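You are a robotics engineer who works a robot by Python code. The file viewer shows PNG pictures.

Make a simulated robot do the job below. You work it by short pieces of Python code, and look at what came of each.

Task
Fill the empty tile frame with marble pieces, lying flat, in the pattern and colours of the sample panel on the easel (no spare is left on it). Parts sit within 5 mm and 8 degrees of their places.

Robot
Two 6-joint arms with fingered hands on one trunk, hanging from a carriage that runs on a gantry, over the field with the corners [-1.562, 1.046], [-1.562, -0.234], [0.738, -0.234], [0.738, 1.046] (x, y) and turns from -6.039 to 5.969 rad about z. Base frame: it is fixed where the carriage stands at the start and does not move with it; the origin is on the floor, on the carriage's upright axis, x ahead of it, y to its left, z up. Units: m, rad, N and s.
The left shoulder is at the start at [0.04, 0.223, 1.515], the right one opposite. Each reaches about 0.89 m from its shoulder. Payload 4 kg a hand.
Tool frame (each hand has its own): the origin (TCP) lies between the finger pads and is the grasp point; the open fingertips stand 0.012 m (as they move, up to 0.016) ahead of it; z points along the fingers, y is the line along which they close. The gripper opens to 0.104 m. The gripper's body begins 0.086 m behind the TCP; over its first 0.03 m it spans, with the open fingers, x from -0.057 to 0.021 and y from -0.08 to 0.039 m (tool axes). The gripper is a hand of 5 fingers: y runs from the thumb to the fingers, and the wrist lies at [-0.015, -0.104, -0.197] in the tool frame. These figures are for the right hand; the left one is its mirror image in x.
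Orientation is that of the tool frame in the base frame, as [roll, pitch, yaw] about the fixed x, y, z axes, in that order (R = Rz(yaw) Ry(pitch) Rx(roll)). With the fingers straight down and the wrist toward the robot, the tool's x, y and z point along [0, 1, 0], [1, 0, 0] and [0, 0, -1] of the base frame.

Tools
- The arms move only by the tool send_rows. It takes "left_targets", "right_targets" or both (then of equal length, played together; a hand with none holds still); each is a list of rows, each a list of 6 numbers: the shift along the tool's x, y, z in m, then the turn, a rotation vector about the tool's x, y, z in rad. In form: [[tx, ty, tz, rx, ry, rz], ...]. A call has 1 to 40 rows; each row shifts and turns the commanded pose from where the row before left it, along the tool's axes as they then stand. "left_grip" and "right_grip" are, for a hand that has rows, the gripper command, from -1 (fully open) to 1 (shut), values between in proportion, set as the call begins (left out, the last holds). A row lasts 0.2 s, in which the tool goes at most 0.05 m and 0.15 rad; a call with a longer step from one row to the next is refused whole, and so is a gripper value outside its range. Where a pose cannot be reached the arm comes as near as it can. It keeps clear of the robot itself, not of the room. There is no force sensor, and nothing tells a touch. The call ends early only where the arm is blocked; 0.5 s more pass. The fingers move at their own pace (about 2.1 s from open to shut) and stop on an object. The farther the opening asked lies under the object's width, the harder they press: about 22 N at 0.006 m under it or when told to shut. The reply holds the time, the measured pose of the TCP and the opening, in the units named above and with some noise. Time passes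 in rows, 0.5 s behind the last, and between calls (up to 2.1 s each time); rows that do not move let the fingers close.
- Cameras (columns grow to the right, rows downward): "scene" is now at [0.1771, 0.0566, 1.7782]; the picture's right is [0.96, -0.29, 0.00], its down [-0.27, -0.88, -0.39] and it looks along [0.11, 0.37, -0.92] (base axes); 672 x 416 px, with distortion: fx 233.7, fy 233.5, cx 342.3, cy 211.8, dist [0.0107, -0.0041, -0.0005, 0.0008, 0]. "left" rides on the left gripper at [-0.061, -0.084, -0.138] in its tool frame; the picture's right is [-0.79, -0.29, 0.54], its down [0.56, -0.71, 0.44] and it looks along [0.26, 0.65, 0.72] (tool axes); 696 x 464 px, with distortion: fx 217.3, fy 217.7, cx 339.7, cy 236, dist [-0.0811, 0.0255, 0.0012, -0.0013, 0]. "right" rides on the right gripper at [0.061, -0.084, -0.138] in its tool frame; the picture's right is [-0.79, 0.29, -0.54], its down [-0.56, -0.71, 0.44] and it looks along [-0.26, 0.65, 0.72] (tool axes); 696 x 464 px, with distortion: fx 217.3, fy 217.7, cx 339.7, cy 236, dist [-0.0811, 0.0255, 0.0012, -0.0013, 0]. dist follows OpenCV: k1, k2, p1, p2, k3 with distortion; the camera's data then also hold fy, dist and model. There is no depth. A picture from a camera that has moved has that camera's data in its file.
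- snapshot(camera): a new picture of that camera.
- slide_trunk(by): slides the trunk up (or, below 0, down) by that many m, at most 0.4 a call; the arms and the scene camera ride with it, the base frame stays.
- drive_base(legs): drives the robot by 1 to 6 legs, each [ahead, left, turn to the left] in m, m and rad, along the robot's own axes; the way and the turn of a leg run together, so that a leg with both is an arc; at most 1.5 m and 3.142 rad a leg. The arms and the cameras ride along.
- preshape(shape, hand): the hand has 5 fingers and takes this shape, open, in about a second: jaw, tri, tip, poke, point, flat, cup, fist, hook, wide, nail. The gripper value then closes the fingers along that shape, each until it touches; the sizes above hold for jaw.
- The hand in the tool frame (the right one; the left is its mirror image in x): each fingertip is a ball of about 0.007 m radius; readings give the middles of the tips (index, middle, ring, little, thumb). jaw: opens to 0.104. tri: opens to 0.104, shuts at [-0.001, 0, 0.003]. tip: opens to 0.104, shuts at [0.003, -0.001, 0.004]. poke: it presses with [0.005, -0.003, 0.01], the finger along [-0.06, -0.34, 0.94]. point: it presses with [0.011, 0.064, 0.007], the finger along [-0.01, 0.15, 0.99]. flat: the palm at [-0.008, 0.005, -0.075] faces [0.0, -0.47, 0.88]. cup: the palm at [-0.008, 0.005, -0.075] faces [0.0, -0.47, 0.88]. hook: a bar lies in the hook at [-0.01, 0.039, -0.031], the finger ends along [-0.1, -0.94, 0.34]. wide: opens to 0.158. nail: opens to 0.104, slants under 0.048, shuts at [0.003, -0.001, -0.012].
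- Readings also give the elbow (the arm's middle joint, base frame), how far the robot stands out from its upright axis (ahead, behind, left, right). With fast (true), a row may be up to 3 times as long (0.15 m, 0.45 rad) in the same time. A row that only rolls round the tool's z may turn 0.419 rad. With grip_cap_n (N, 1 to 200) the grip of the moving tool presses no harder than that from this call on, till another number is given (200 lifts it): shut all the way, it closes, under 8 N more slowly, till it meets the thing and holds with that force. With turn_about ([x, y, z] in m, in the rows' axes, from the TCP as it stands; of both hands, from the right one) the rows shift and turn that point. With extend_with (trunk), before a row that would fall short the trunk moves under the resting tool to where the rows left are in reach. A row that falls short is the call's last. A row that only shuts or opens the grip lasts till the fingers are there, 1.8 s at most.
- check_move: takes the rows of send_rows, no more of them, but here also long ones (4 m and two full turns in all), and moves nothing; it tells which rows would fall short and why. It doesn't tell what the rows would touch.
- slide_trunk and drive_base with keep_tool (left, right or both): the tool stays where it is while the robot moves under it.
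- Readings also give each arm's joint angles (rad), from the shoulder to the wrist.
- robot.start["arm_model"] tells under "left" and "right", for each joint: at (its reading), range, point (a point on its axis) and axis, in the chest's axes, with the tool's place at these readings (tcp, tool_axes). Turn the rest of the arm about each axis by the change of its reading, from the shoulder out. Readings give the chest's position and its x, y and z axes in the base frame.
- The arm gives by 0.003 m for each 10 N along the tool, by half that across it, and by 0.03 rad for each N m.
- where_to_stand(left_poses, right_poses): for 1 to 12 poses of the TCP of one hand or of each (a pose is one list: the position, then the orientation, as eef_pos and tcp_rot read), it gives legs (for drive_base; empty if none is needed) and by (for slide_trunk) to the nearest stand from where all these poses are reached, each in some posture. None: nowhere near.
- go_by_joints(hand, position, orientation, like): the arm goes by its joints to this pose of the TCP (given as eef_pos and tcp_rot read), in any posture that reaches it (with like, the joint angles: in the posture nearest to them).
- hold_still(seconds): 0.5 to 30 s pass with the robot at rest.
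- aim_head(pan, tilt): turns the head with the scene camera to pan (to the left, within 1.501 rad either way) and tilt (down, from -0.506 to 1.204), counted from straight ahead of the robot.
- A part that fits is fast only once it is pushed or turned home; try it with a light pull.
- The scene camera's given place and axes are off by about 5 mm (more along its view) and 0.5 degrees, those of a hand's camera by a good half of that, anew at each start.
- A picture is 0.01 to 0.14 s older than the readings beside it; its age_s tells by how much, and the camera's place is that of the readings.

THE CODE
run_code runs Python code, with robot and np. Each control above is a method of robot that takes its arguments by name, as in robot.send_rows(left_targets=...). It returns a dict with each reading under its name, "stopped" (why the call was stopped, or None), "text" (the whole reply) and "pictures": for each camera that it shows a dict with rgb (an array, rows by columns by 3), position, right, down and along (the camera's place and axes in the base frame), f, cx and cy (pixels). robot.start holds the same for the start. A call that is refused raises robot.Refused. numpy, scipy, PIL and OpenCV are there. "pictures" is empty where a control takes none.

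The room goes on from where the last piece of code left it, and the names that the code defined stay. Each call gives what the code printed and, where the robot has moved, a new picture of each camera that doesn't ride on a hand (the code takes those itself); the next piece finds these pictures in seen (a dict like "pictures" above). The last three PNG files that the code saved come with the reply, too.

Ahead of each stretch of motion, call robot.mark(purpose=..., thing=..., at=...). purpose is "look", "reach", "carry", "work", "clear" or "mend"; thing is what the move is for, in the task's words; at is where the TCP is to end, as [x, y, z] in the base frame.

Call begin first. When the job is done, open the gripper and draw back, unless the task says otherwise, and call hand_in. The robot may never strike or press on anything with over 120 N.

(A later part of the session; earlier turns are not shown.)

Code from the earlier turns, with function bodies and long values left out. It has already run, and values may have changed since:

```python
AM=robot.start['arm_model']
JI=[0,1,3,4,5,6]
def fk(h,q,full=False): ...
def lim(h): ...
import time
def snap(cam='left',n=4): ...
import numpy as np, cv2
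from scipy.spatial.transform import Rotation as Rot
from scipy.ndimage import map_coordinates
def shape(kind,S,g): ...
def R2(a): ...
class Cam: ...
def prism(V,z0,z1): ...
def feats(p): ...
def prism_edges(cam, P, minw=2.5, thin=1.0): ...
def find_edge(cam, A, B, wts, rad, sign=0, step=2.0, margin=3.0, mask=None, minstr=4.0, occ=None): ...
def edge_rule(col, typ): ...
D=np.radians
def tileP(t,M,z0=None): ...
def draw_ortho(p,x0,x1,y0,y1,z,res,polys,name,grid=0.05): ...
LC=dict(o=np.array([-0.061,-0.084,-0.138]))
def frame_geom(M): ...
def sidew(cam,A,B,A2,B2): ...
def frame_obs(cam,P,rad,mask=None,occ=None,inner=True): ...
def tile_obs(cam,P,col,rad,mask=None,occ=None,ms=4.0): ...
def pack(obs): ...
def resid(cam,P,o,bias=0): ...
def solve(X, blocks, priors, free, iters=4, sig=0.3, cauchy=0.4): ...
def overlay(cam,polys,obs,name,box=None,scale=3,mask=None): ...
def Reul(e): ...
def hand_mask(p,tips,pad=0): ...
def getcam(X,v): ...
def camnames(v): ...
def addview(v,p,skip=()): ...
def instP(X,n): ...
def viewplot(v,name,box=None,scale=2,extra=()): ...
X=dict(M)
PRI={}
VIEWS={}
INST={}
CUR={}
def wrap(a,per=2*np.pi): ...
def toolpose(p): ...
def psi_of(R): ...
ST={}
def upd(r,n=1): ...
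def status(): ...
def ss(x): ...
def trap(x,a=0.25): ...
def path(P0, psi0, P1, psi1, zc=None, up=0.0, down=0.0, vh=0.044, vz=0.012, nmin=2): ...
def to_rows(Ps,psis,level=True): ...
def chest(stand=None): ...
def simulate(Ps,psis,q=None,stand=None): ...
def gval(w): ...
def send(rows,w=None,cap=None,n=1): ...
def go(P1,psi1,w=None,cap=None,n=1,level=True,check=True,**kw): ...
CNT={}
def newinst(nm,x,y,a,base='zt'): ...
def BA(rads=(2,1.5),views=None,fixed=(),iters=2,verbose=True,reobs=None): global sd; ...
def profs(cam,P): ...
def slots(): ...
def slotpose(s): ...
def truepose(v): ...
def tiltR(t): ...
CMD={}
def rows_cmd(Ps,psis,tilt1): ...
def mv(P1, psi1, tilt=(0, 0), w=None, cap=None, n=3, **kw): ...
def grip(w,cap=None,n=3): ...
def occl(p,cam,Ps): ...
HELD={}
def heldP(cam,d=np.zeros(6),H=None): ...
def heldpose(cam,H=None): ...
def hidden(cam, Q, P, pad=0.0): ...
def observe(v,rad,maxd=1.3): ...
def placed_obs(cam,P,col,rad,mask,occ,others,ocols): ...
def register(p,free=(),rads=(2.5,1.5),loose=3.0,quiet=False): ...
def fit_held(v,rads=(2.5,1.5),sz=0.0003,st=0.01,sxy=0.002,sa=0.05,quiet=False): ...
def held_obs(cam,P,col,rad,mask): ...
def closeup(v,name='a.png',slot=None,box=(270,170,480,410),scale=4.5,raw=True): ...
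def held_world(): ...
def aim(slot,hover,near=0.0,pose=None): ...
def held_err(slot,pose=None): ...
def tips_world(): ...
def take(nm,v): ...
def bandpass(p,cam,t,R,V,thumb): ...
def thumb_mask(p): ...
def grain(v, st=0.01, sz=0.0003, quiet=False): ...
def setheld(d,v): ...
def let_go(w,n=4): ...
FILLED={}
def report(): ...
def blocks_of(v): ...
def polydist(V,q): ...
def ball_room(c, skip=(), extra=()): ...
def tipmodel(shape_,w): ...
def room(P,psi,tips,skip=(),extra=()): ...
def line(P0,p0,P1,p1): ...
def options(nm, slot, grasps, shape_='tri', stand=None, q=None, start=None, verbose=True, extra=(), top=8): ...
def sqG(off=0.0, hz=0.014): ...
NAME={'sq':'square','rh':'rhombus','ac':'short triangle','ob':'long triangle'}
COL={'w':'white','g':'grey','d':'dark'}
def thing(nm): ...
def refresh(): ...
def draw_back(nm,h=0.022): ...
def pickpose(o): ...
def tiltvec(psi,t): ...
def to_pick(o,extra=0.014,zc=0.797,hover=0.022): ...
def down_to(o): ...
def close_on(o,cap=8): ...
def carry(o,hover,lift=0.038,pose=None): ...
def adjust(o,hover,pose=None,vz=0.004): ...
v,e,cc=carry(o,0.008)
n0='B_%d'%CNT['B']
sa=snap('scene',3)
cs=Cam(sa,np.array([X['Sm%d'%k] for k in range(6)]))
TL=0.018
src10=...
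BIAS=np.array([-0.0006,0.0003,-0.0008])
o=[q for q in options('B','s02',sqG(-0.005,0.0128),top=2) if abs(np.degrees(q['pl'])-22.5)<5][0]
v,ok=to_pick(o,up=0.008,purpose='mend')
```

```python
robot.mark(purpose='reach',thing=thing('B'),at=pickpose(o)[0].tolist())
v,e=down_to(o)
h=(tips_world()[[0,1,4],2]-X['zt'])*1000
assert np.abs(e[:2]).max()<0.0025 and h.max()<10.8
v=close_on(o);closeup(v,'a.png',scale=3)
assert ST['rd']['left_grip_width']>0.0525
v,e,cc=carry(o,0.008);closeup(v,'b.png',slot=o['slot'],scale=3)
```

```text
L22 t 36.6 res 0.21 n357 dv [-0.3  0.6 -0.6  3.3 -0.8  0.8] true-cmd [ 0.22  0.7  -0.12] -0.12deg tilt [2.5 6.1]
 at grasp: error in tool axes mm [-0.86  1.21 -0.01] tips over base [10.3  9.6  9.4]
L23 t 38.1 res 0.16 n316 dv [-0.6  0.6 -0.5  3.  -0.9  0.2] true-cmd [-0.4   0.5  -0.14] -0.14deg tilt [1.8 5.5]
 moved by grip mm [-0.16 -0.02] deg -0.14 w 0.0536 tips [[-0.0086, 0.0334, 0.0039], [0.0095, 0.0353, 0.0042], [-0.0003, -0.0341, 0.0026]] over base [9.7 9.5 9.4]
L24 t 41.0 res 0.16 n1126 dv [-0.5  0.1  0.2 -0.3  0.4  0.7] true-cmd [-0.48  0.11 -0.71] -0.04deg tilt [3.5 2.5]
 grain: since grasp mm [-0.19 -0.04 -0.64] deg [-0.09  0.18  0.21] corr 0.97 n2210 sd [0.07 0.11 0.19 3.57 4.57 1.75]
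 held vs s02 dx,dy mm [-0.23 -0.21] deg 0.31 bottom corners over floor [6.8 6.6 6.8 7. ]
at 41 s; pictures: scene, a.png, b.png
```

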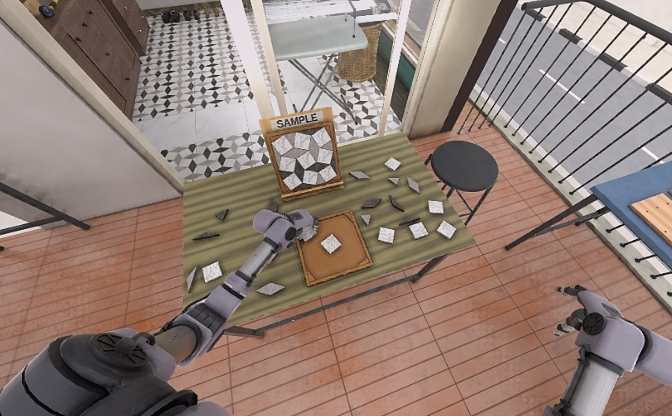

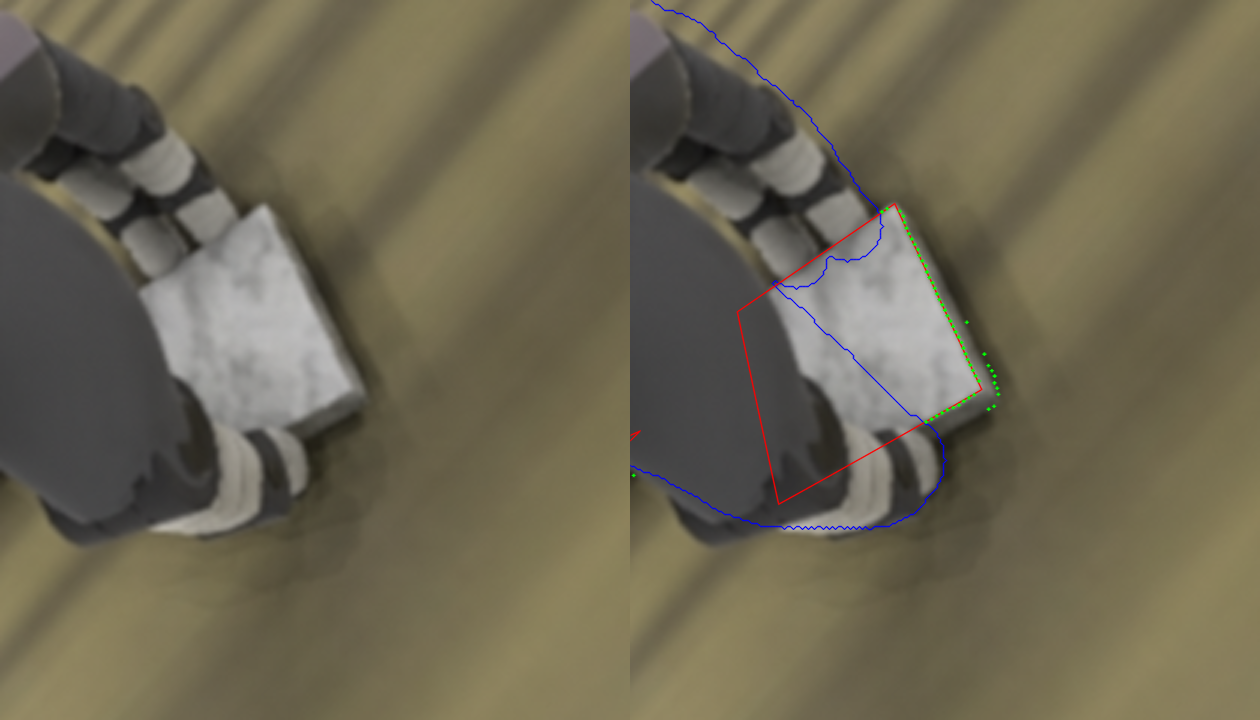

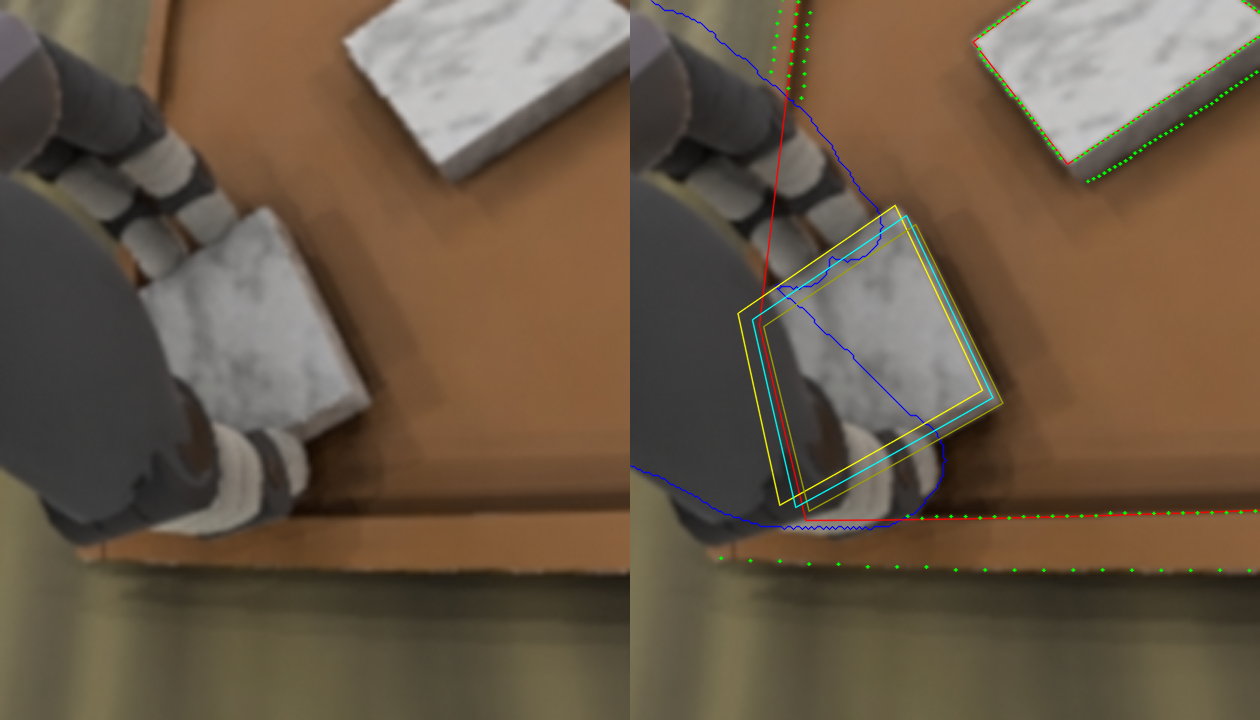

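```python
v,e,cc=adjust(o,0.0006)
if np.abs(e[:2]).max()<0.0006 and abs(e[2])<D(0.8):
    robot.mark(purpose='clear',thing=thing('B'),at=(ST['TP']+[0,0,0.022]).tolist())
    v=let_go(0.062);FILLED['s02']='B';report();status()
closeup(v,slot='s02',scale=3)
```

```text
L25 t 42.0 res 0.17 n1093 dv [-0.2 -0.1  0.5 -0.5  0.4  0.5] true-cmd [-1.14  0.49 -1.21] -0.23deg tilt [2.2 2.5]
 grain: since grasp mm [-0.18 -0.11 -0.55] deg [-0.8   0.12  0.42] corr 0.97 n2210 sd [0.07 0.12 0.19 3.61 4.65 1.8 ]
 held vs s02 dx,dy mm [-0.82  0.31] deg 0.02 bottom corners over floor [ 0.6 -0.4 -0.2  0.8]
at 42 s; pictures: scene, a.png
```

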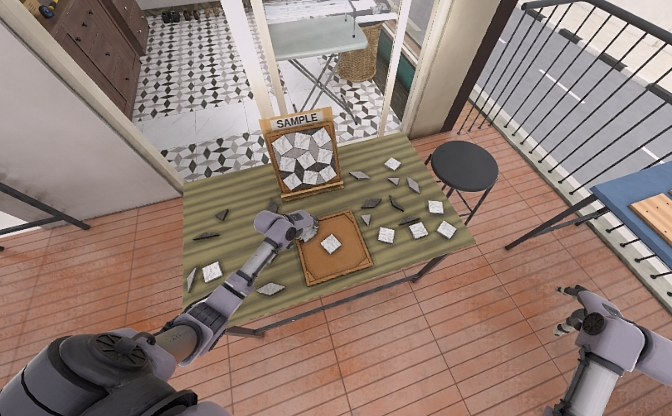

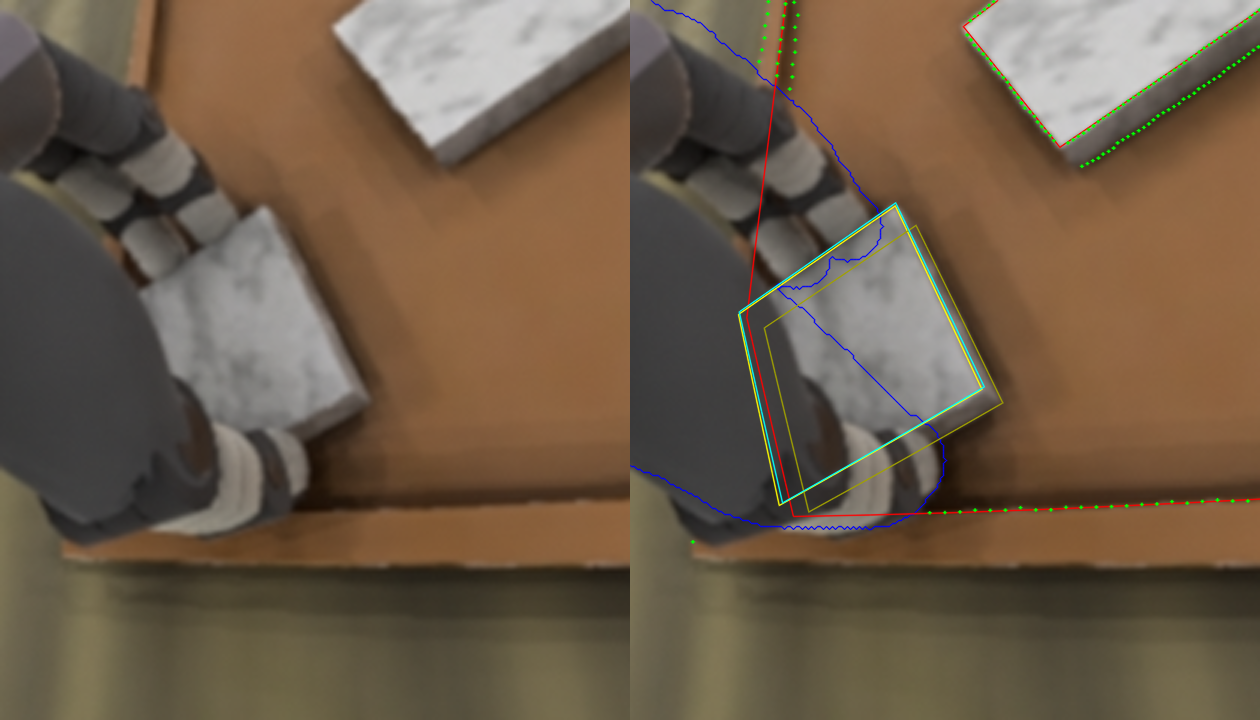

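```python
v,e,cc=adjust(o,0.0008)
if np.abs(e[:2]).max()<0.0007 and abs(e[2])<D(0.8):
    robot.mark(purpose='clear',thing=thing('B'),at=(ST['TP']+[0,0,0.022]).tolist())
    v=let_go(0.062);FILLED['s02']='B';report();status()
closeup(v,slot='s02',scale=3)
```

```text
L26 t 42.5 res 0.18 n1133 dv [-1.  -1.   0.9 -0.8  0.6  1.3] true-cmd [-1.43  0.72 -1.18] -0.16deg tilt [2.8 2.6]
 grain: since grasp mm [-0.21 -0.1  -0.77] deg [-0.65 -0.01  0.45] corr 0.97 n2210 sd [0.07 0.12 0.19 3.74 4.82 1.83]
 held vs s02 dx,dy mm [-0.26  0.24] deg 0.10 bottom corners over floor [1.  0.2 0.3 1. ]
L27 t 43.8 res 0.17 n1195 dv [-1.1 -1.   1.  -1.   0.6  1.1] true-cmd [-1.3   1.05 -0.59] -0.17deg tilt [3.1 2.9]
 moved on release mm [-0.11  0.24] deg -0.57
s11 A dx,dy mm [0.03 0.42] deg 0.17
s02 B dx,dy mm [-0.37  0.48] deg -0.47
t 43.8 P [0.3783 0.3869 0.7682] psi 22.51 tilt [20.5 10.4] eef-cam [-1.5 -1.2  0.4] w 0.0626
  tips [[-0.0088, 0.0382, 0.0039], [0.0102, 0.0384, 0.0039], [0.0002, -0.0392, 0.0027]] q [ 0.014  0.314  1.522  0.567 -0.911 -0.417]
at 44 s; pictures: scene, a.png
```

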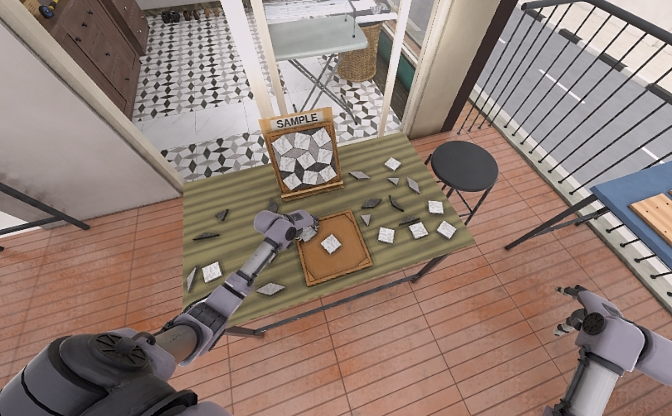

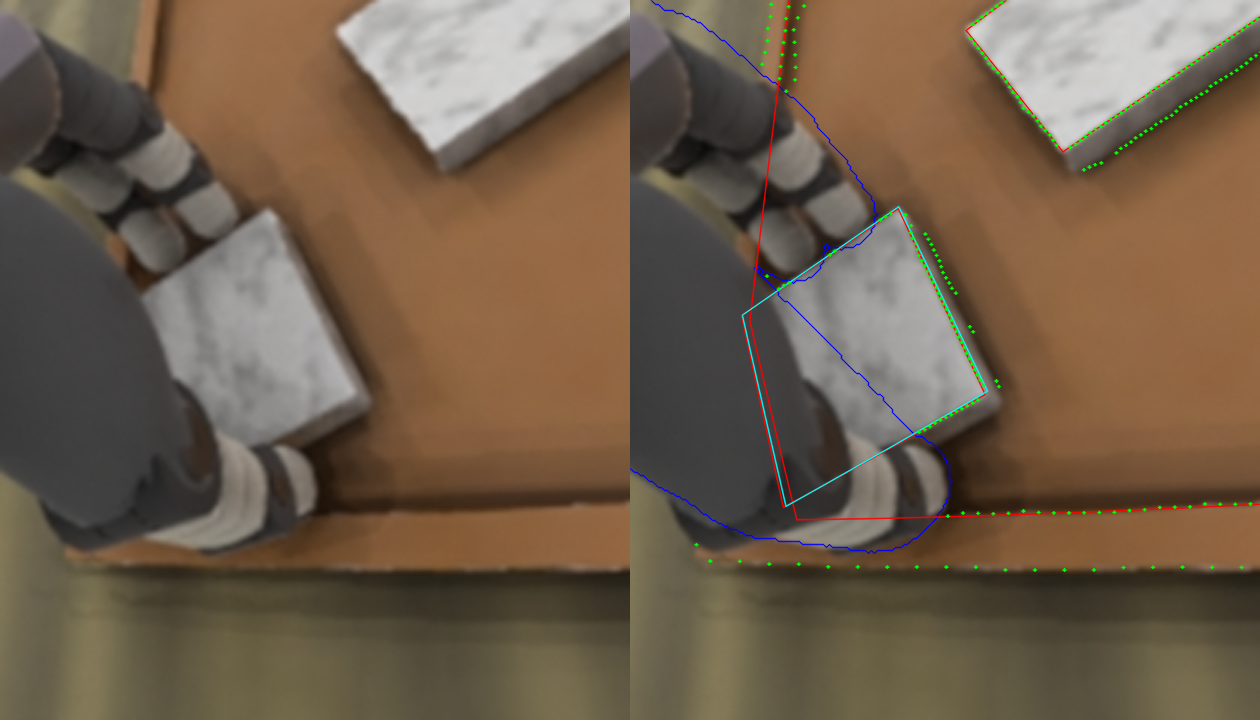

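```python
draw_back('B');report()
for nm in 'CD':
    for s_,off in (('s00',-0.005),('s01',0.0)):
        os_=options(nm,s_,sqG(off,0.0128),top=3)
for nm,s_,off,pl_ in (('C','s00',-0.005,112.5),('D','s01',0,67.5)):
    o=[q for q in options(nm,s_,sqG(off,0.0128),verbose=False) if abs(np.degrees(q['pl'])-pl_)<5][0]
    s1=simulate(*line(CMD['P'],CMD['psi'],o['Pp']+[0,0,0.035],o['pp']));print(nm,np.round(s1['q'],2),np.round(o['q'],2))
print(lim('left'))
```

```text
L28 t 44.9 res 0.17 n1193 dv [-0.  -1.1  0.8  1.2  0.9 -0.5] true-cmd [-0.54  0.62 -1.29] -0.12deg tilt [3.3 3.1]
 since release mm [-0.03 -0.11] deg 0.33
s11 A dx,dy mm [0.03 0.42] deg 0.17
s02 B dx,dy mm [-0.4   0.37] deg -0.13
0 C s00 sq3 pick -81 place -67 travel 8.8 margin 0.13 sv 0.062 step 0.24 ['27.1', 'D', '0'] ['-3.8', 'rim', '3.8']
1 C s00 sq1 pick 99 place 113 travel 10.0 margin 0.05 sv 0.071 step 0.33 ['29.5', 'og1', '0'] ['0.4', 'rim', '0']
2 C s00 sq1 pick 99 place 23 travel 10.4 margin 0.17 sv 0.071 step 0.35 ['29.5', 'og1', '0'] ['-2.6', 'rim', '2.6']
0 C s01 sq3 pick -81 place -22 travel 8.9 margin 0.39 sv 0.063 step 0.24 ['27.4', 'D', '0'] ['-1.1', 'rim', '1.4']
1 C s01 sq1 pick 99 place 68 travel 9.4 margin 0.15 sv 0.069 step 0.34 ['24.6', 'og1', '0'] ['2.0', 'B', '0']
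2 C s01 sq1 pick 99 place 158 travel 10.9 margin 0.15 sv 0.069 step 0.34 ['24.6', 'og1', '0'] ['-4.3', 'rim', '4.4']
0 D s00 sq1 pick 110 place 113 travel 9.7 margin 0.04 sv 0.089 step 0.31 ['30.3', 'C', '0'] ['0.4', 'rim', '0']
1 D s00 sq1 pick 110 place 23 travel 10.8 margin 0.04 sv 0.087 step 0.36 ['30.3', 'C', '0'] ['-2.6', 'rim', '2.6']
2 D s00 sq3 pick -70 place -67 travel 11.1 margin 0.13 sv 0.043 step 0.25 ['38.7', 'C', '0'] ['-3.8', 'rim', '3.8']
0 D s01 sq1 pick 110 place 68 travel 9.4 margin 0.03 sv 0.088 step 0.31 ['31.9', 'C', '0'] ['2.0', 'B', '0']
1 D s01 sq3 pick -70 place -22 travel 10.5 margin 0.16 sv 0.045 step 0.25 ['35.7', 'C', '0'] ['-1.1', 'rim', '1.4']
2 D s01 sq1 pick 110 place 158 travel 10.6 margin 0.03 sv 0.088 step 0.31 ['31.9', 'C', '0'] ['-4.3', 'rim', '4.4']
C [-1.01  0.89  1.79 -0.29 -0.77  2.02] [-0.11 -0.32  1.47 -0.98 -1.24  1.48]
D [-1.14  0.61  1.94 -0.49 -0.93  2.11] [-0.13 -0.04  1.61 -0.4  -0.92  0.61]
(array([-1.15192, -0.40143,  0.03491, -2.86234, -2.00713, -3.00197]), array([2.96706, 2.56563, 2.51327, 2.86234, 2.00713, 3.00197]))
at 45 s; pictures: scene
```

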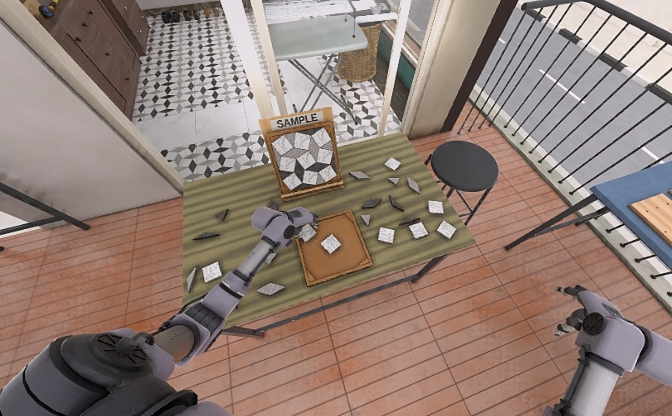

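```python
def chk(o,pre=()):
    W=list(pre)+[(np.r_[CMD['P'][:2],0.797],CMD['psi']),(np.r_[o['Pp'][:2],0.797],o['pp']),(o['Pp'],o['pp']),(o['Pp']+[0,0,0.038],o['pp']),(np.r_[o['Pl'][:2],o['Pp'][2]+0.038],o['pl']),(o['Pl'],o['pl'])]
    Ps=[];pss=[];p0=CMD['psi'];P0=CMD['P']
    for P,ps in W:
        k=int(max(1,np.ceil(abs(ps-p0)/0.3)))
        for h in np.arange(1,k+1)/k: Ps.append(P0+(P-P0)*h);pss.append(p0+(ps-p0)*h)
        P0,p0=P,ps
    rows,_,_=rows_cmd(Ps,pss,tiltvec(pss[-1],TL))
    t=robot.check_move(left_targets=rows)['text'];print(len(rows),t.split('left fingertips')[0].strip()[:600]);return t.startswith('every row')
def choose(os_,pl_=None,pp_=None,g=None):
    return [q for q in os_ if (pl_ is None or abs(np.degrees(q['pl'])-pl_)<6) and (pp_ is None or abs(np.degrees(q['pp'])-pp_)<6) and (g is None or q['G'][0]==g)][0]
oC=choose(options('C','s00',sqG(-0.005,0.0128),verbose=False),112.5);chk(oC)
oD=choose(options('D','s01',sqG(0,0.0128),verbose=False),67.5);chk(oD)
```

```text
10 left hand would fall short: row 9, 10 (row 9: the arm would meet the robot's body; short by 0.077 m and 0.052 rad; another posture of the arm reaches the last pose; with extend_with the robot looks for a place from which the rows are in reach)
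13 left hand would fall short: row 9 (row 9: joint 1 at its end (1 is at the shoulder); short by 0.003 m and 0.0 rad; another posture of the arm reaches the last pose; with extend_with the robot looks for a place from which the rows are in reach)
at 45 s; pictures: scene
```

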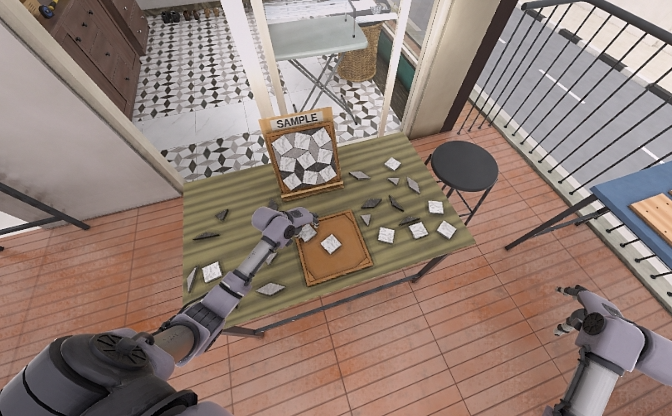

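```python
def chkq(q):
    c,Rch=chest();Ps=[];rows=[];P,R=CMD['P'].copy(),CMD['R'].copy()
    for h in (0.25,0.5,0.75,1.0):
        p_,r_=fk('left',ST['q']+(np.array(q)-ST['q'])*h);Pn=c+Rch@p_;u,_,vt=np.linalg.svd(Rch@r_);Rn=u@vt
        rows.append(np.r_[R.T@(Pn-P),Rot.from_matrix(R.T@Rn).as_rotvec()].tolist());P,R=Pn,Rn
    return robot.check_move(left_targets=rows)['text']
t0=time.time()
for q1,q3 in ((-0.9,1.9),(-0.6,1.8),(-0.3,1.7),(-0.1,1.5),(0.1,1.3),(0.3,1.1),(0.5,0.8)):
    a,b=-0.39,0.3
    for it in range(5):
        m=(a+b)/2;t=chkq([q1,m,q3,0.0,-0.9,0.])
        if t.startswith('every'): b=m
        else: a=m;why=t[:110]
    print(q1,q3,'min roll %.2f'%b,why,round(time.time()-t0))
```

```text
-0.9 1.9 min roll -0.17 left hand would fall short: row 4 (row 4: the arm would meet the robot's body; short by 0.012 m and 0.017 rad; 1
-0.6 1.8 min roll -0.17 left hand would fall short: row 4 (row 4: the arm would meet the robot's body; short by 0.011 m and 0.017 rad; 2
-0.3 1.7 min roll -0.20 left hand would fall short: row 4 (row 4: the arm would meet the robot's body; short by 0.007 m and 0.017 rad; 3
-0.1 1.5 min roll -0.20 left hand would fall short: row 4 (row 4: the arm would meet the robot's body; short by 0.007 m and 0.017 rad; 4
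0.1 1.3 min roll -0.20 left hand would fall short: row 4 (row 4: the arm would meet the robot's body; short by 0.009 m and 0.017 rad; 5
0.3 1.1 min roll -0.20 left hand would fall short: row 4 (row 4: the arm would meet the robot's body; short by 0.014 m and 0.017 rad; 5
0.5 0.8 min roll -0.26 left hand would fall short: row 4 (row 4: the arm would meet the robot's body; short by 0.027 m and 0.017 rad; 6
at 45 s; pictures: scene
```

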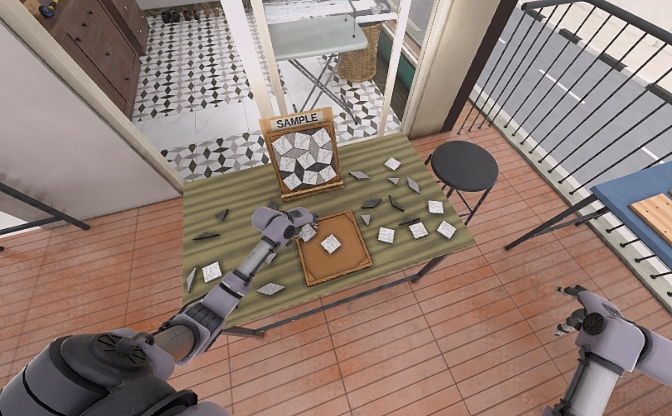

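```python
def lim(h):
    r=np.array(AM[h]['range'])[JI].copy();r[1,0]=-0.16;r[0,0]+=0.015;return r[:,0],r[:,1]
c,Rch=chest();hd=np.arctan2(Rch[1,0],Rch[0,0]);print(c,hd)
for dz in (0,0.03,0.05):
    print('dz',dz);st=(c[0],c[1],hd,c[2]+dz)
    for nm in 'CD':
        for s_,off in (('s00',0),('s01',0.0),('s10',0)): options(nm,s_,sqG(off,0.0128),top=2,stand=st)
```

```text
[ 0.2404 -0.1962  1.3469] 0.7028558955817414
dz 0
0 C s00 sq3 pick -81 place -67 travel 8.8 margin 0.12 sv 0.063 step 0.24 ['27.4', 'D', '0'] ['-3.6', 'rim', '3.7']
1 C s00 sq1 pick 99 place 23 travel 10.6 margin 0.13 sv 0.069 step 0.35 ['24.6', 'og1', '0'] ['-2.6', 'rim', '2.6']
0 C s01 sq3 pick -81 place -22 travel 8.9 margin 0.39 sv 0.063 step 0.24 ['27.4', 'D', '0'] ['-1.1', 'rim', '1.4']
1 C s01 sq1 pick 99 place 68 travel 9.4 margin 0.11 sv 0.069 step 0.34 ['24.6', 'og1', '0'] ['2.0', 'B', '0']
0 C s10 sq3 pick -81 place -22 travel 9.7 margin 0.20 sv 0.063 step 0.24 ['27.4', 'D', '0'] ['10.2', 'rim', '0']
1 C s10 sq1 pick 99 place -22 travel 12.9 margin 0.13 sv 0.064 step 0.39 ['24.6', 'og1', '0'] ['10.2', 'rim', '0']
0 D s00 sq1 pick 110 place 23 travel 10.9 margin 0.01 sv 0.085 step 0.37 ['31.9', 'C', '0'] ['-2.6', 'rim', '2.6']
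1 D s00 sq3 pick -70 place -67 travel 11.0 margin 0.12 sv 0.045 step 0.25 ['35.7', 'C', '0'] ['-3.6', 'rim', '3.7']
0 D s01 sq1 pick 110 place 68 travel 9.4 margin 0.01 sv 0.088 step 0.31 ['31.9', 'C', '0'] ['2.0', 'B', '0']
1 D s01 sq3 pick -70 place -22 travel 10.5 margin 0.15 sv 0.045 step 0.25 ['35.7', 'C', '0'] ['-1.1', 'rim', '1.4']
0 D s10 sq3 pick -70 place -22 travel 11.5 margin 0.15 sv 0.044 step 0.25 ['35.7', 'C', '0'] ['10.2', 'rim', '0']
1 D s10 sq1 pick 110 place -22 travel 13.3 margin 0.01 sv 0.073 step 0.37 ['31.9', 'C', '0'] ['10.2', 'rim', '0']
dz 0.03
0 C s00 sq3 pick -81 place -67 travel 8.4 margin 0.19 sv 0.059 step 0.27 ['27.4', 'D', '0'] ['-3.6', 'rim', '3.7']
1 C s00 sq1 pick 99 place 23 travel 9.8 margin 0.17 sv 0.081 step 0.34 ['24.6', 'og1', '0'] ['-2.6', 'rim', '2.6']
0 C s01 sq1 pick 99 place 68 travel 8.5 margin 0.12 sv 0.081 step 0.33 ['24.6', 'og1', '0'] ['2.0', 'B', '0']
1 C s01 sq3 pick -81 place -22 travel 8.7 margin 0.37 sv 0.059 step 0.27 ['27.4', 'D', '0'] ['-1.1', 'rim', '1.4']
0 C s10 sq3 pick -81 place -22 travel 9.5 margin 0.20 sv 0.059 step 0.27 ['27.4', 'D', '0'] ['10.2', 'rim', '0']
1 C s10 sq1 pick 99 place -22 travel 12.1 margin 0.20 sv 0.071 step 0.38 ['24.6', 'og1', '0'] ['10.2', 'rim', '0']
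0 D s00 sq3 pick -70 place -67 travel 9.5 margin 0.19 sv 0.068 step 0.25 ['35.7', 'C', '0'] ['-3.6', 'rim', '3.7']
1 D s00 sq1 pick 110 place 23 travel 10.6 margin 0.10 sv 0.082 step 0.37 ['31.9', 'C', '0'] ['-2.6', 'rim', '2.6']
0 D s01 sq1 pick 110 place 68 travel 8.9 margin 0.10 sv 0.087 step 0.32 ['31.9', 'C', '0'] ['2.0', 'B', '0']
1 D s01 sq3 pick -70 place -22 travel 9.1 margin 0.32 sv 0.068 step 0.25 ['35.7', 'C', '0'] ['-1.1', 'rim', '1.4']
0 D s10 sq3 pick -70 place -22 travel 10.0 margin 0.20 sv 0.068 step 0.25 ['35.7', 'C', '0'] ['10.2', 'rim', '0']
1 D s10 sq1 pick 110 place -22 travel 13.0 margin 0.10 sv 0.071 step 0.38 ['31.9', 'C', '0'] ['10.2', 'rim', '0']
dz 0.05
0 C s00 sq3 pick -81 place -67 travel 8.3 margin 0.23 sv 0.048 step 0.33 ['27.4', 'D', '0'] ['-3.6', 'rim', '3.7']
1 C s00 sq1 pick 99 place 23 travel 9.7 margin 0.17 sv 0.076 step 0.33 ['24.6', 'og1', '0'] ['-2.6', 'rim', '2.6']
0 C s01 sq1 pick 99 place 68 travel 8.2 margin 0.12 sv 0.076 step 0.33 ['24.6', 'og1', '0'] ['2.0', 'B', '0']
1 C s01 sq3 pick -81 place -22 travel 8.7 margin 0.30 sv 0.048 step 0.33 ['27.4', 'D', '0'] ['-1.1', 'rim', '1.4']
0 C s10 sq3 pick -81 place -22 travel 9.5 margin 0.20 sv 0.048 step 0.33 ['27.4', 'D', '0'] ['10.2', 'rim', '0']
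1 C s10 sq1 pick 99 place -22 travel 12.0 margin 0.20 sv 0.069 step 0.38 ['24.6', 'og1', '0'] ['10.2', 'rim', '0']
0 D s00 sq3 pick -70 place -67 travel 9.1 margin 0.24 sv 0.077 step 0.30 ['35.7', 'C', '0'] ['-3.6', 'rim', '3.7']
1 D s00 sq1 pick 110 place 23 travel 10.6 margin 0.15 sv 0.079 step 0.38 ['31.9', 'C', '0'] ['-2.6', 'rim', '2.6']
0 D s01 sq3 pick -70 place -22 travel 8.7 margin 0.41 sv 0.077 step 0.30 ['35.7', 'C', '0'] ['-1.1', 'rim', '1.4']
1 D s01 sq1 pick 110 place 68 travel 8.8 margin 0.12 sv 0.083 step 0.32 ['31.9', 'C', '0'] ['2.0', 'B', '0']
0 D s10 sq3 pick -70 place -22 travel 9.6 margin 0.20 sv 0.077 step 0.30 ['35.7', 'C', '0'] ['10.2', 'rim', '0']
1 D s10 sq1 pick 110 place -22 travel 13.0 margin 0.15 sv 0.068 step 0.40 ['31.9', 'C', '0'] ['10.2', 'rim', '0']
at 45 s; pictures: none, as the robot has not moved
```

```python
o=choose(options('C','s00',sqG(0,0.0130),verbose=False),22.5,99);o['tl']=0.008
assert chk(o)
v,ok=to_pick(o);print(ok);closeup(v,scale=3);viewplot(v,'b.png');
```

```text
14 every row is in reach
L29 t 48.0 res 0.20 n460 dv [ 0.2  0.2 -0.9  2.1  3.3  2.8] true-cmd [-1.68  0.37 -1.51] 0.20deg tilt [0. 6.]
 piece vs map mm [0.82 0.13] deg 0.36 points 86 res 0.11
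True
at 48 s; pictures: scene, a.png, b.png
```

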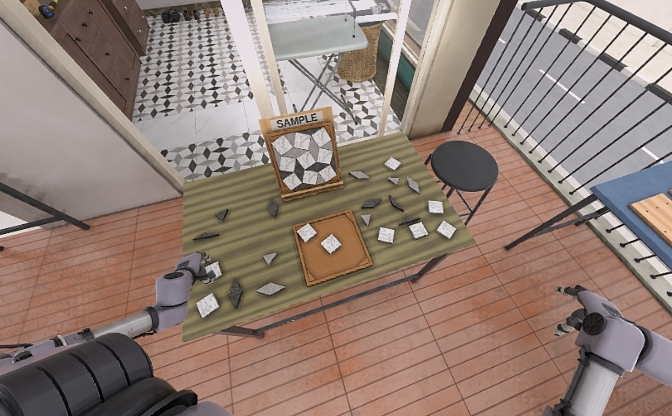

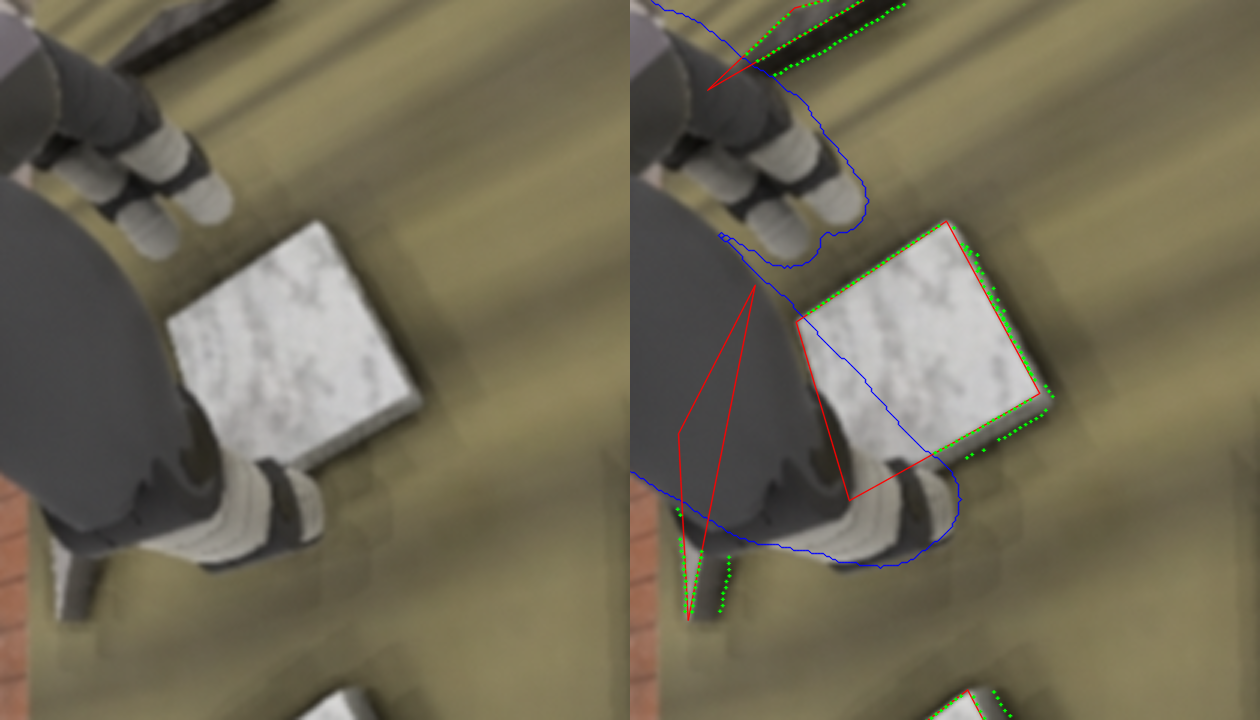

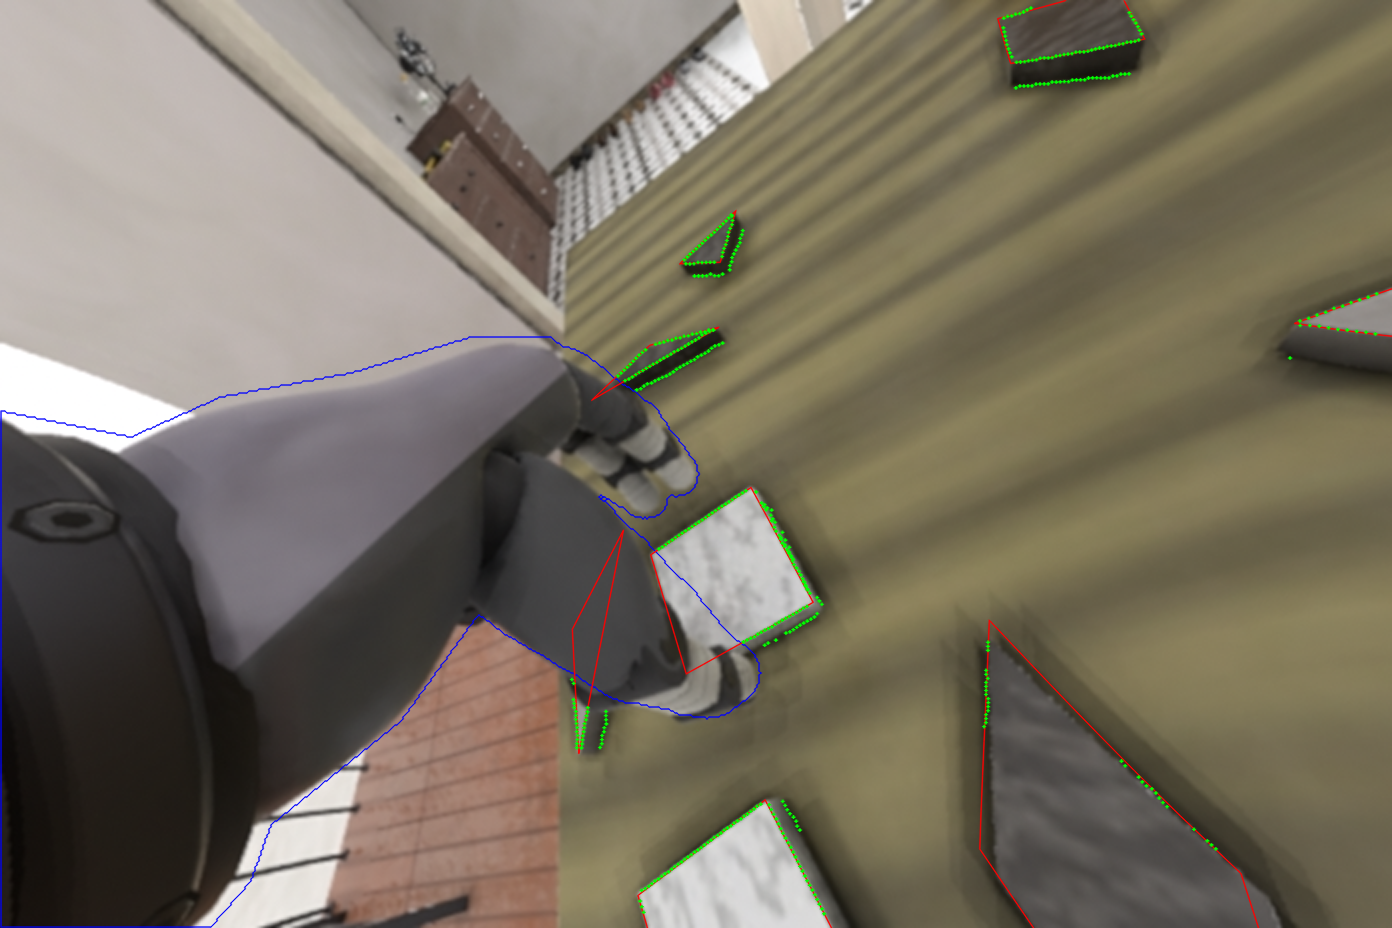

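```python
src11=r'''
TK=[(-0.0597,[(0,178),(80,225),(130,285),(162,340),(180,372),(213,381),(231,450),(306,490),(350,560),(350,630),(225,605),(60,530)]),
(-0.0440,[(0,178),(80,225),(130,285),(160,330),(178,385),(205,400),(222,455),(275,460),(320,488),(324,540),(205,572),(55,555)]),
(-0.0345,[(0,175),(80,220),(130,275),(160,330),(172,378),(200,388),(215,425),(270,423),(302,435),(308,495),(200,540),(70,548)]),
(-0.008,[(0,160),(80,195),(130,250),(155,295),(165,312),(185,320),(200,325),(238,328),(260,350),(262,385),(185,415),(65,452)])]
def hand_mask(p,tips,pad=0):
    H,W=p['rgb'].shape[:2];m=np.zeros((H,W),np.uint8);tips=np.array(tips)
    ys=[k[0] for k in TK];A=np.array([k[1] for k in TK],float);Q=np.array([[np.interp(tips[4,1],ys,A[:,i,c]) for c in (0,1)] for i in range(12)])/3+[270,170]
    cv2.fillPoly(m,[np.round(np.r_[Q,[(230,305),(237,220)]]).astype(np.int32)],255)
    m=cv2.dilate(m,cv2.getStructuringElement(cv2.MORPH_ELLIPSE,(7,7)))
    cv2.fillPoly(m,[np.array([(0,205),(65,218),(110,198),(175,186),(235,168),(275,168),(294,184),(296,215),(270,250),(250,315),(200,360),(135,412),(125,440),(105,464),(0,464)],np.int32)],255)
    cam=Cam(dict(p,position=LC['o'],R0=LC['R']))
    for i in range(2):
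        t=tips[i]
        if t[2]<-0.03: continue
        b=np.array([-0.012+0.021*i,0.03,-0.075]);mid=np.array([0.5*(b[0]+t[0]),0.5*t[1]+0.024,-0.032+0.5*t[2]]);pts=[b,mid,t];rs=[0.013,0.012,0.0088]
        for (a,ra),(b,rb) in zip(zip(pts[:-1],rs[:-1]),zip(pts[1:],rs[1:])):
            for t in np.linspace(0,1,14):
                Y=a+(b-a)*t;uv=cam.proj(Y)[0];d=(Y-cam.o)@cam.R[2]
                cv2.circle(m,(int(round(uv[0])),int(round(uv[1]))),int(round((ra+(rb-ra)*t)*p['f']/d+pad)),255,-1)
    return m
def tile_obs(cam,P,col,rad,mask=None,occ=None,ms=4.0):
    obs=[];far=np.linalg.norm(P.mean(0)-cam.o)>0.3
    for i,j,typ in prism_edges(cam,P,minw=2.5 if (far or col!='w') else 3.4,thin=1.0 if far else 0.6):
        if typ=='t':
            if col=='d': continue
            w,sg=(1,0,0),-1;wt=0.4 if col=='g' or far else 0.12
        else: w,sg=edge_rule(col,typ);wt=0.5 if typ=='b' else 1.0
        e=find_edge(cam,P[i],P[j],w,rad,sg,mask=mask,occ=occ,minstr=ms if typ!='b' and col!='d' else 2.5)
        if e is not None: e.update(i=i,j=j,w=wt,typ=typ,b=1 if (typ!='b' and col!='d') else 0);obs.append(e)
    return obs
def placed_obs(cam,P,col,rad,mask,occ,others,ocols):
    obs=[];n=len(P)//2
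    for i,j,typ in prism_edges(cam,P,minw=3.4 if col=='w' else 2.5,thin=0.6):
        if typ=='b':
            e=find_edge(cam,P[i],P[j],(0,1,1),rad,1,mask=mask,occ=occ,minstr=5);wt=0.3
        elif col=='d':
            if typ=='s': e=find_edge(cam,P[i],P[j],(0,1,1),rad,1,mask=mask,minstr=8);wt=0.5
            else: e=find_edge(cam,P[i],P[j],(1,0,0),rad,-1,mask=mask,minstr=4);wt=0.4
        else:
            e=find_edge(cam,P[i],P[j],(1,0,0),rad,-1,mask=mask,minstr=6 if col=='w' else 4);wt={'t':0.15 if col=='w' else 0.4,'i':0.7,'s':1.0}[typ]
        if e is not None: e.update(i=i,j=j,w=wt,typ=typ,b=1 if (typ!='b' and col!='d') else 0);obs.append(e)
    return obs
def grain2(kind,v0,t0,R0,v1,t1,R1,sp,d=None):
    c0,c1=getcam(X,v0),getcam(X,v1);V=shape(kind,X['S'],X['g']+0.004);d=np.zeros(6) if d is None else d.copy();sp=np.array(sp)
    m0,m1=[thumb_mask(c.p) if c.p.get('low') else c.p['mask'] for c in (c0,c1)]
    g=np.stack(np.meshgrid(np.arange(-.06,.06,.0008),np.arange(-.06,.06,.0008)),-1).reshape(-1,2)
    Vi=shape(kind,X['S'],X['g']+0.005);E=np.roll(Vi,-1,0)-Vi;N=np.c_[E[:,1],-E[:,0]];g=g[((g@N.T)<(N*Vi).sum(1)).all(1)];g=np.c_[g,np.zeros(len(g))]
    def uvs(cam,d,t,R): return cam.proj(((g@Rot.from_rotvec(d[3:]).as_matrix().T+d[:3])@R.T+t)@cam.R+cam.o)
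    vis=lambda m,u:cv2.dilate(m,np.ones((3,3),np.uint8))[u[:,1].round().astype(int),u[:,0].round().astype(int)]==0
    g=g[vis(m0,uvs(c0,np.zeros(6),t0,R0))&vis(m1,uvs(c1,d,t1,R1))]
    if len(g)<40: return d,0,len(g),sp
    samp=lambda I,uv:map_coordinates(I,[uv[:,1],uv[:,0]],order=1)
    # band-pass on the piece's own grid, over the part seen in both
    ij=np.round((g[:,:2]+0.06)/0.0008).astype(int);W=np.zeros((151,151),np.float32);W[ij[:,1],ij[:,0]]=1
    W1,W2=cv2.GaussianBlur(W,(0,0),0.8)+1e-6,cv2.GaussianBlur(W,(0,0),3.5)+1e-6
    def bp(I,uv):
        A=np.zeros((151,151),np.float32);A[ij[:,1],ij[:,0]]=samp(I,uv)
        return (cv2.GaussianBlur(A,(0,0),0.8)/W1-cv2.GaussianBlur(A,(0,0),3.5)/W2)[ij[:,1],ij[:,0]]
    I0,I1=np.log(feats(c0.p)[0]+5),np.log(feats(c1.p)[0]+5);a=bp(I0,uvs(c0,np.zeros(6),t0,R0));f=lambda d:bp(I1,uvs(c1,d,t1,R1))
    ax=np.where(sp[:2]>0.001)[0]
    if len(ax):
        best=max(((np.corrcoef(a,f(d+np.r_[x,y,0,0,0,0]))[0,1]-0.02*np.hypot(x,y)/0.002,x,y) for x in np.arange(-3,3.1)*1e-3 for y in np.arange(-3,3.1)*1e-3));d[:2]+=best[1:]
    for it in range(10):
        b=f(d);J=np.stack([(f(d+e)-f(d-e))/(2*e.sum()) for e in np.diag([2e-4]*3+[5e-3]*3)],1)
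        r=b-a*(a@b)/(a@a);s=max(1.48*np.median(np.abs(r)),1e-4);w=1/(1+(r/(2.5*s))**2)/(3.5*s)**2
        H=J.T@(J*w[:,None])+np.diag(1/sp**2);d=d-np.linalg.solve(H,J.T@(r*w)+d/sp**2)
    return d,np.corrcoef(a,f(d))[0,1],len(g),np.sqrt(np.diag(np.linalg.inv(H)))
def incam(n,v):
    cam=getcam(X,v);return cam.R@(np.array([X[n+'x'],X[n+'y'],X[INST[n][2]]+X['th']])-cam.o),cam.R@Rot.from_euler('z',X[n+'a']).as_matrix()
def grain(v,st=0.02,sz=0.0015,sxy=0.00015,sa=0.03,quiet=False):
    v0,t0,R0=HELD['ref'];VIEWS[v]['low']=True
    d=np.r_[R0.T@(HELD['t']-t0),Rot.from_matrix(R0.T@HELD['R']).as_rotvec()]
    if not d.any(): d[2]=-0.0005
    d,cc,k,sd=grain2(HELD['kind'],v0,t0,R0,v,t0,R0,[sxy,sxy,sz,st,st,sa],d)
    if not quiet: print(' grain: since grasp mm',np.round(d[:3]*1000,2),'deg',np.round(np.degrees(d[3:]),2),'corr %.2f n%d'%(cc,k),'sd',np.round(sd*1000,2))
    return d,cc
def close_on(o,cap=8):
    nm=o['nm'];p=grip(0.0,cap,n=5);p['low']=True;n0=CUR[nm];n=newinst(nm,X[n0+'x'],X[n0+'y'],X[n0+'a'],INST[n0][2]);v=register(p,free=[n],rads=(4,2.5,1.5))
    print(' moved by grip (edges) mm',np.round([(X[n+a]-X[n0+a])*1000 for a in 'xy'],2),'deg %.2f'%np.degrees(X[n+'a']-X[n0+'a']),'w',ST['rd']['left_grip_width'],'tips',np.array(ST['rd']['left_fingertips'])[[0,1,4]].tolist(),'over base',np.round((tips_world()[[0,1,4],2]-X[INST[n][2]])*1000,1))
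    d,cc,k,sd=grain2(INST[n][0],o['vh'],*incam(n0,o['vh']),v,*incam(n,v),[.002,.002,1e-5,1e-4,1e-4,.05])
    dw=R2(X[n+'a'])@d[:2]
    print(' moved by grip (grain) mm',np.round([(X[n+a]+dw[i]-X[n0+a])*1000 for i,a in enumerate('xy')],2),'deg %.2f'%np.degrees(X[n+'a']+d[5]-X[n0+'a']),'corr %.2f n%d'%(cc,k),'sd',np.round(sd[[0,1,5]]*1000,2))
    if cc>0.8 and k>300: X[n+'x']+=dw[0];X[n+'y']+=dw[1];X[n+'a']+=d[5];VIEWS[v]['skip'].add(nm);VIEWS[v]['obs'].pop(n,None)
    take(nm,v);return v
def let_go(w,n=4):
    t,R,a=held_world();nm=HELD['name'];tb=t-R[:,2]*X['th']*0.75;v0=ST['v'];t0,R0=HELD['t'],HELD['R'];kind=HELD['kind']
    p=grip(w,n=n);p['low']=True;HELD.clear()
    ni=newinst(nm,tb[0],tb[1],a,'zf');v=register(p,free=[ni],rads=(3,2,1.5))
    print(' moved on release (edges) mm',np.round([(X[ni+'x']-tb[0])*1000,(X[ni+'y']-tb[1])*1000],2),'deg %.2f'%np.degrees(X[ni+'a']-a))
    d,cc,k,sd=grain2(kind,v0,t0,R0,v,*incam(ni,v),[.002,.002,1e-5,1e-4,1e-4,.05]);dw=R2(X[ni+'a'])@d[:2]
    print(' moved on release (grain) mm',np.round([(X[ni+'x']+dw[0]-tb[0])*1000,(X[ni+'y']+dw[1]-tb[1])*1000],2),'deg %.2f'%np.degrees(X[ni+'a']+d[5]-a),'corr %.2f n%d'%(cc,k))
    if cc>0.8 and k>300: X[ni+'x']+=dw[0];X[ni+'y']+=dw[1];X[ni+'a']+=d[5];VIEWS[v]['skip'].add(nm);VIEWS[v]['obs'].pop(ni,None)
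    return v
'''
open('vis11.py','w').write(src11);exec(src11)
for v_,p_ in VIEWS.items():
    if v_[0]=='L' and 'rd' in p_: p_['mask']=hand_mask(p_,p_['rd']['left_fingertips'],1)
VIEWS['L6']['rd']=VIEWS['L6'].get('rd')
t0=time.time()
n0=CUR['rd1'];print([X[n0+a] for a in 'xya'])
BA((5,),reobs=['L29'],verbose=False);BA((2,1.5));refresh();print(time.time()-t0);report();print([X[n0+a] for a in 'xya'])
o['vh']='L29';closeup('L29',scale=3);viewplot('L29','b.png');
```

```text
[np.float64(0.0741002327709725), np.float64(0.2462368059271967), np.float64(1.443672551102481)]
res 21648 0.14745760311800193
zt 746.21(0.49) th 12.23(0.03) S 59.54(0.10) g 1.76(0.06) fx 452.66(0.53) fy 312.93(0.53) fa 3.85(1.43) hi 117.99(0.14) ho 127.76(0.15) zr 760.53(0.49) zf 754.64(0.50) ck 60.72(0.11) zw 753.78(0.49) Lm0 -1.53(0.50) Lm1 1.65(0.50) Lm2 3.24(0.44) Lm3 5.12(0.82) Lm4 -0.52(0.69) Lm5 0.79(1.05) Lbias 243.04(7.02)
L22 [ 0.05  0.59 -0.46  2.09 -0.68  0.43]
L23 [-0.18  0.55 -0.5   2.01 -0.9  -0.16]
L24 [-0.4   0.49  0.05 -0.93  0.49  0.29]
L25 [-0.1   0.14  0.4  -0.98  0.46  0.23]
L26 [-0.96 -0.66  0.84 -1.44  0.71  0.93]
L27 [-1.03 -0.69  0.83 -1.48  0.63  0.84]
L28 [ 0.06 -0.73  0.73  0.55  0.99 -0.86]
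L29 [ 0.16  0.06 -0.94  1.88  2.33  0.97]
13.43365740776062
s11 A dx,dy mm [0.09 0.52] deg 0.19
s02 B dx,dy mm [-0.3   0.48] deg -0.21
[np.float64(0.07456517490827486), np.float64(0.24423906030233558), np.float64(1.488059201243396)]
at 48 s; pictures: a.png, b.png
```

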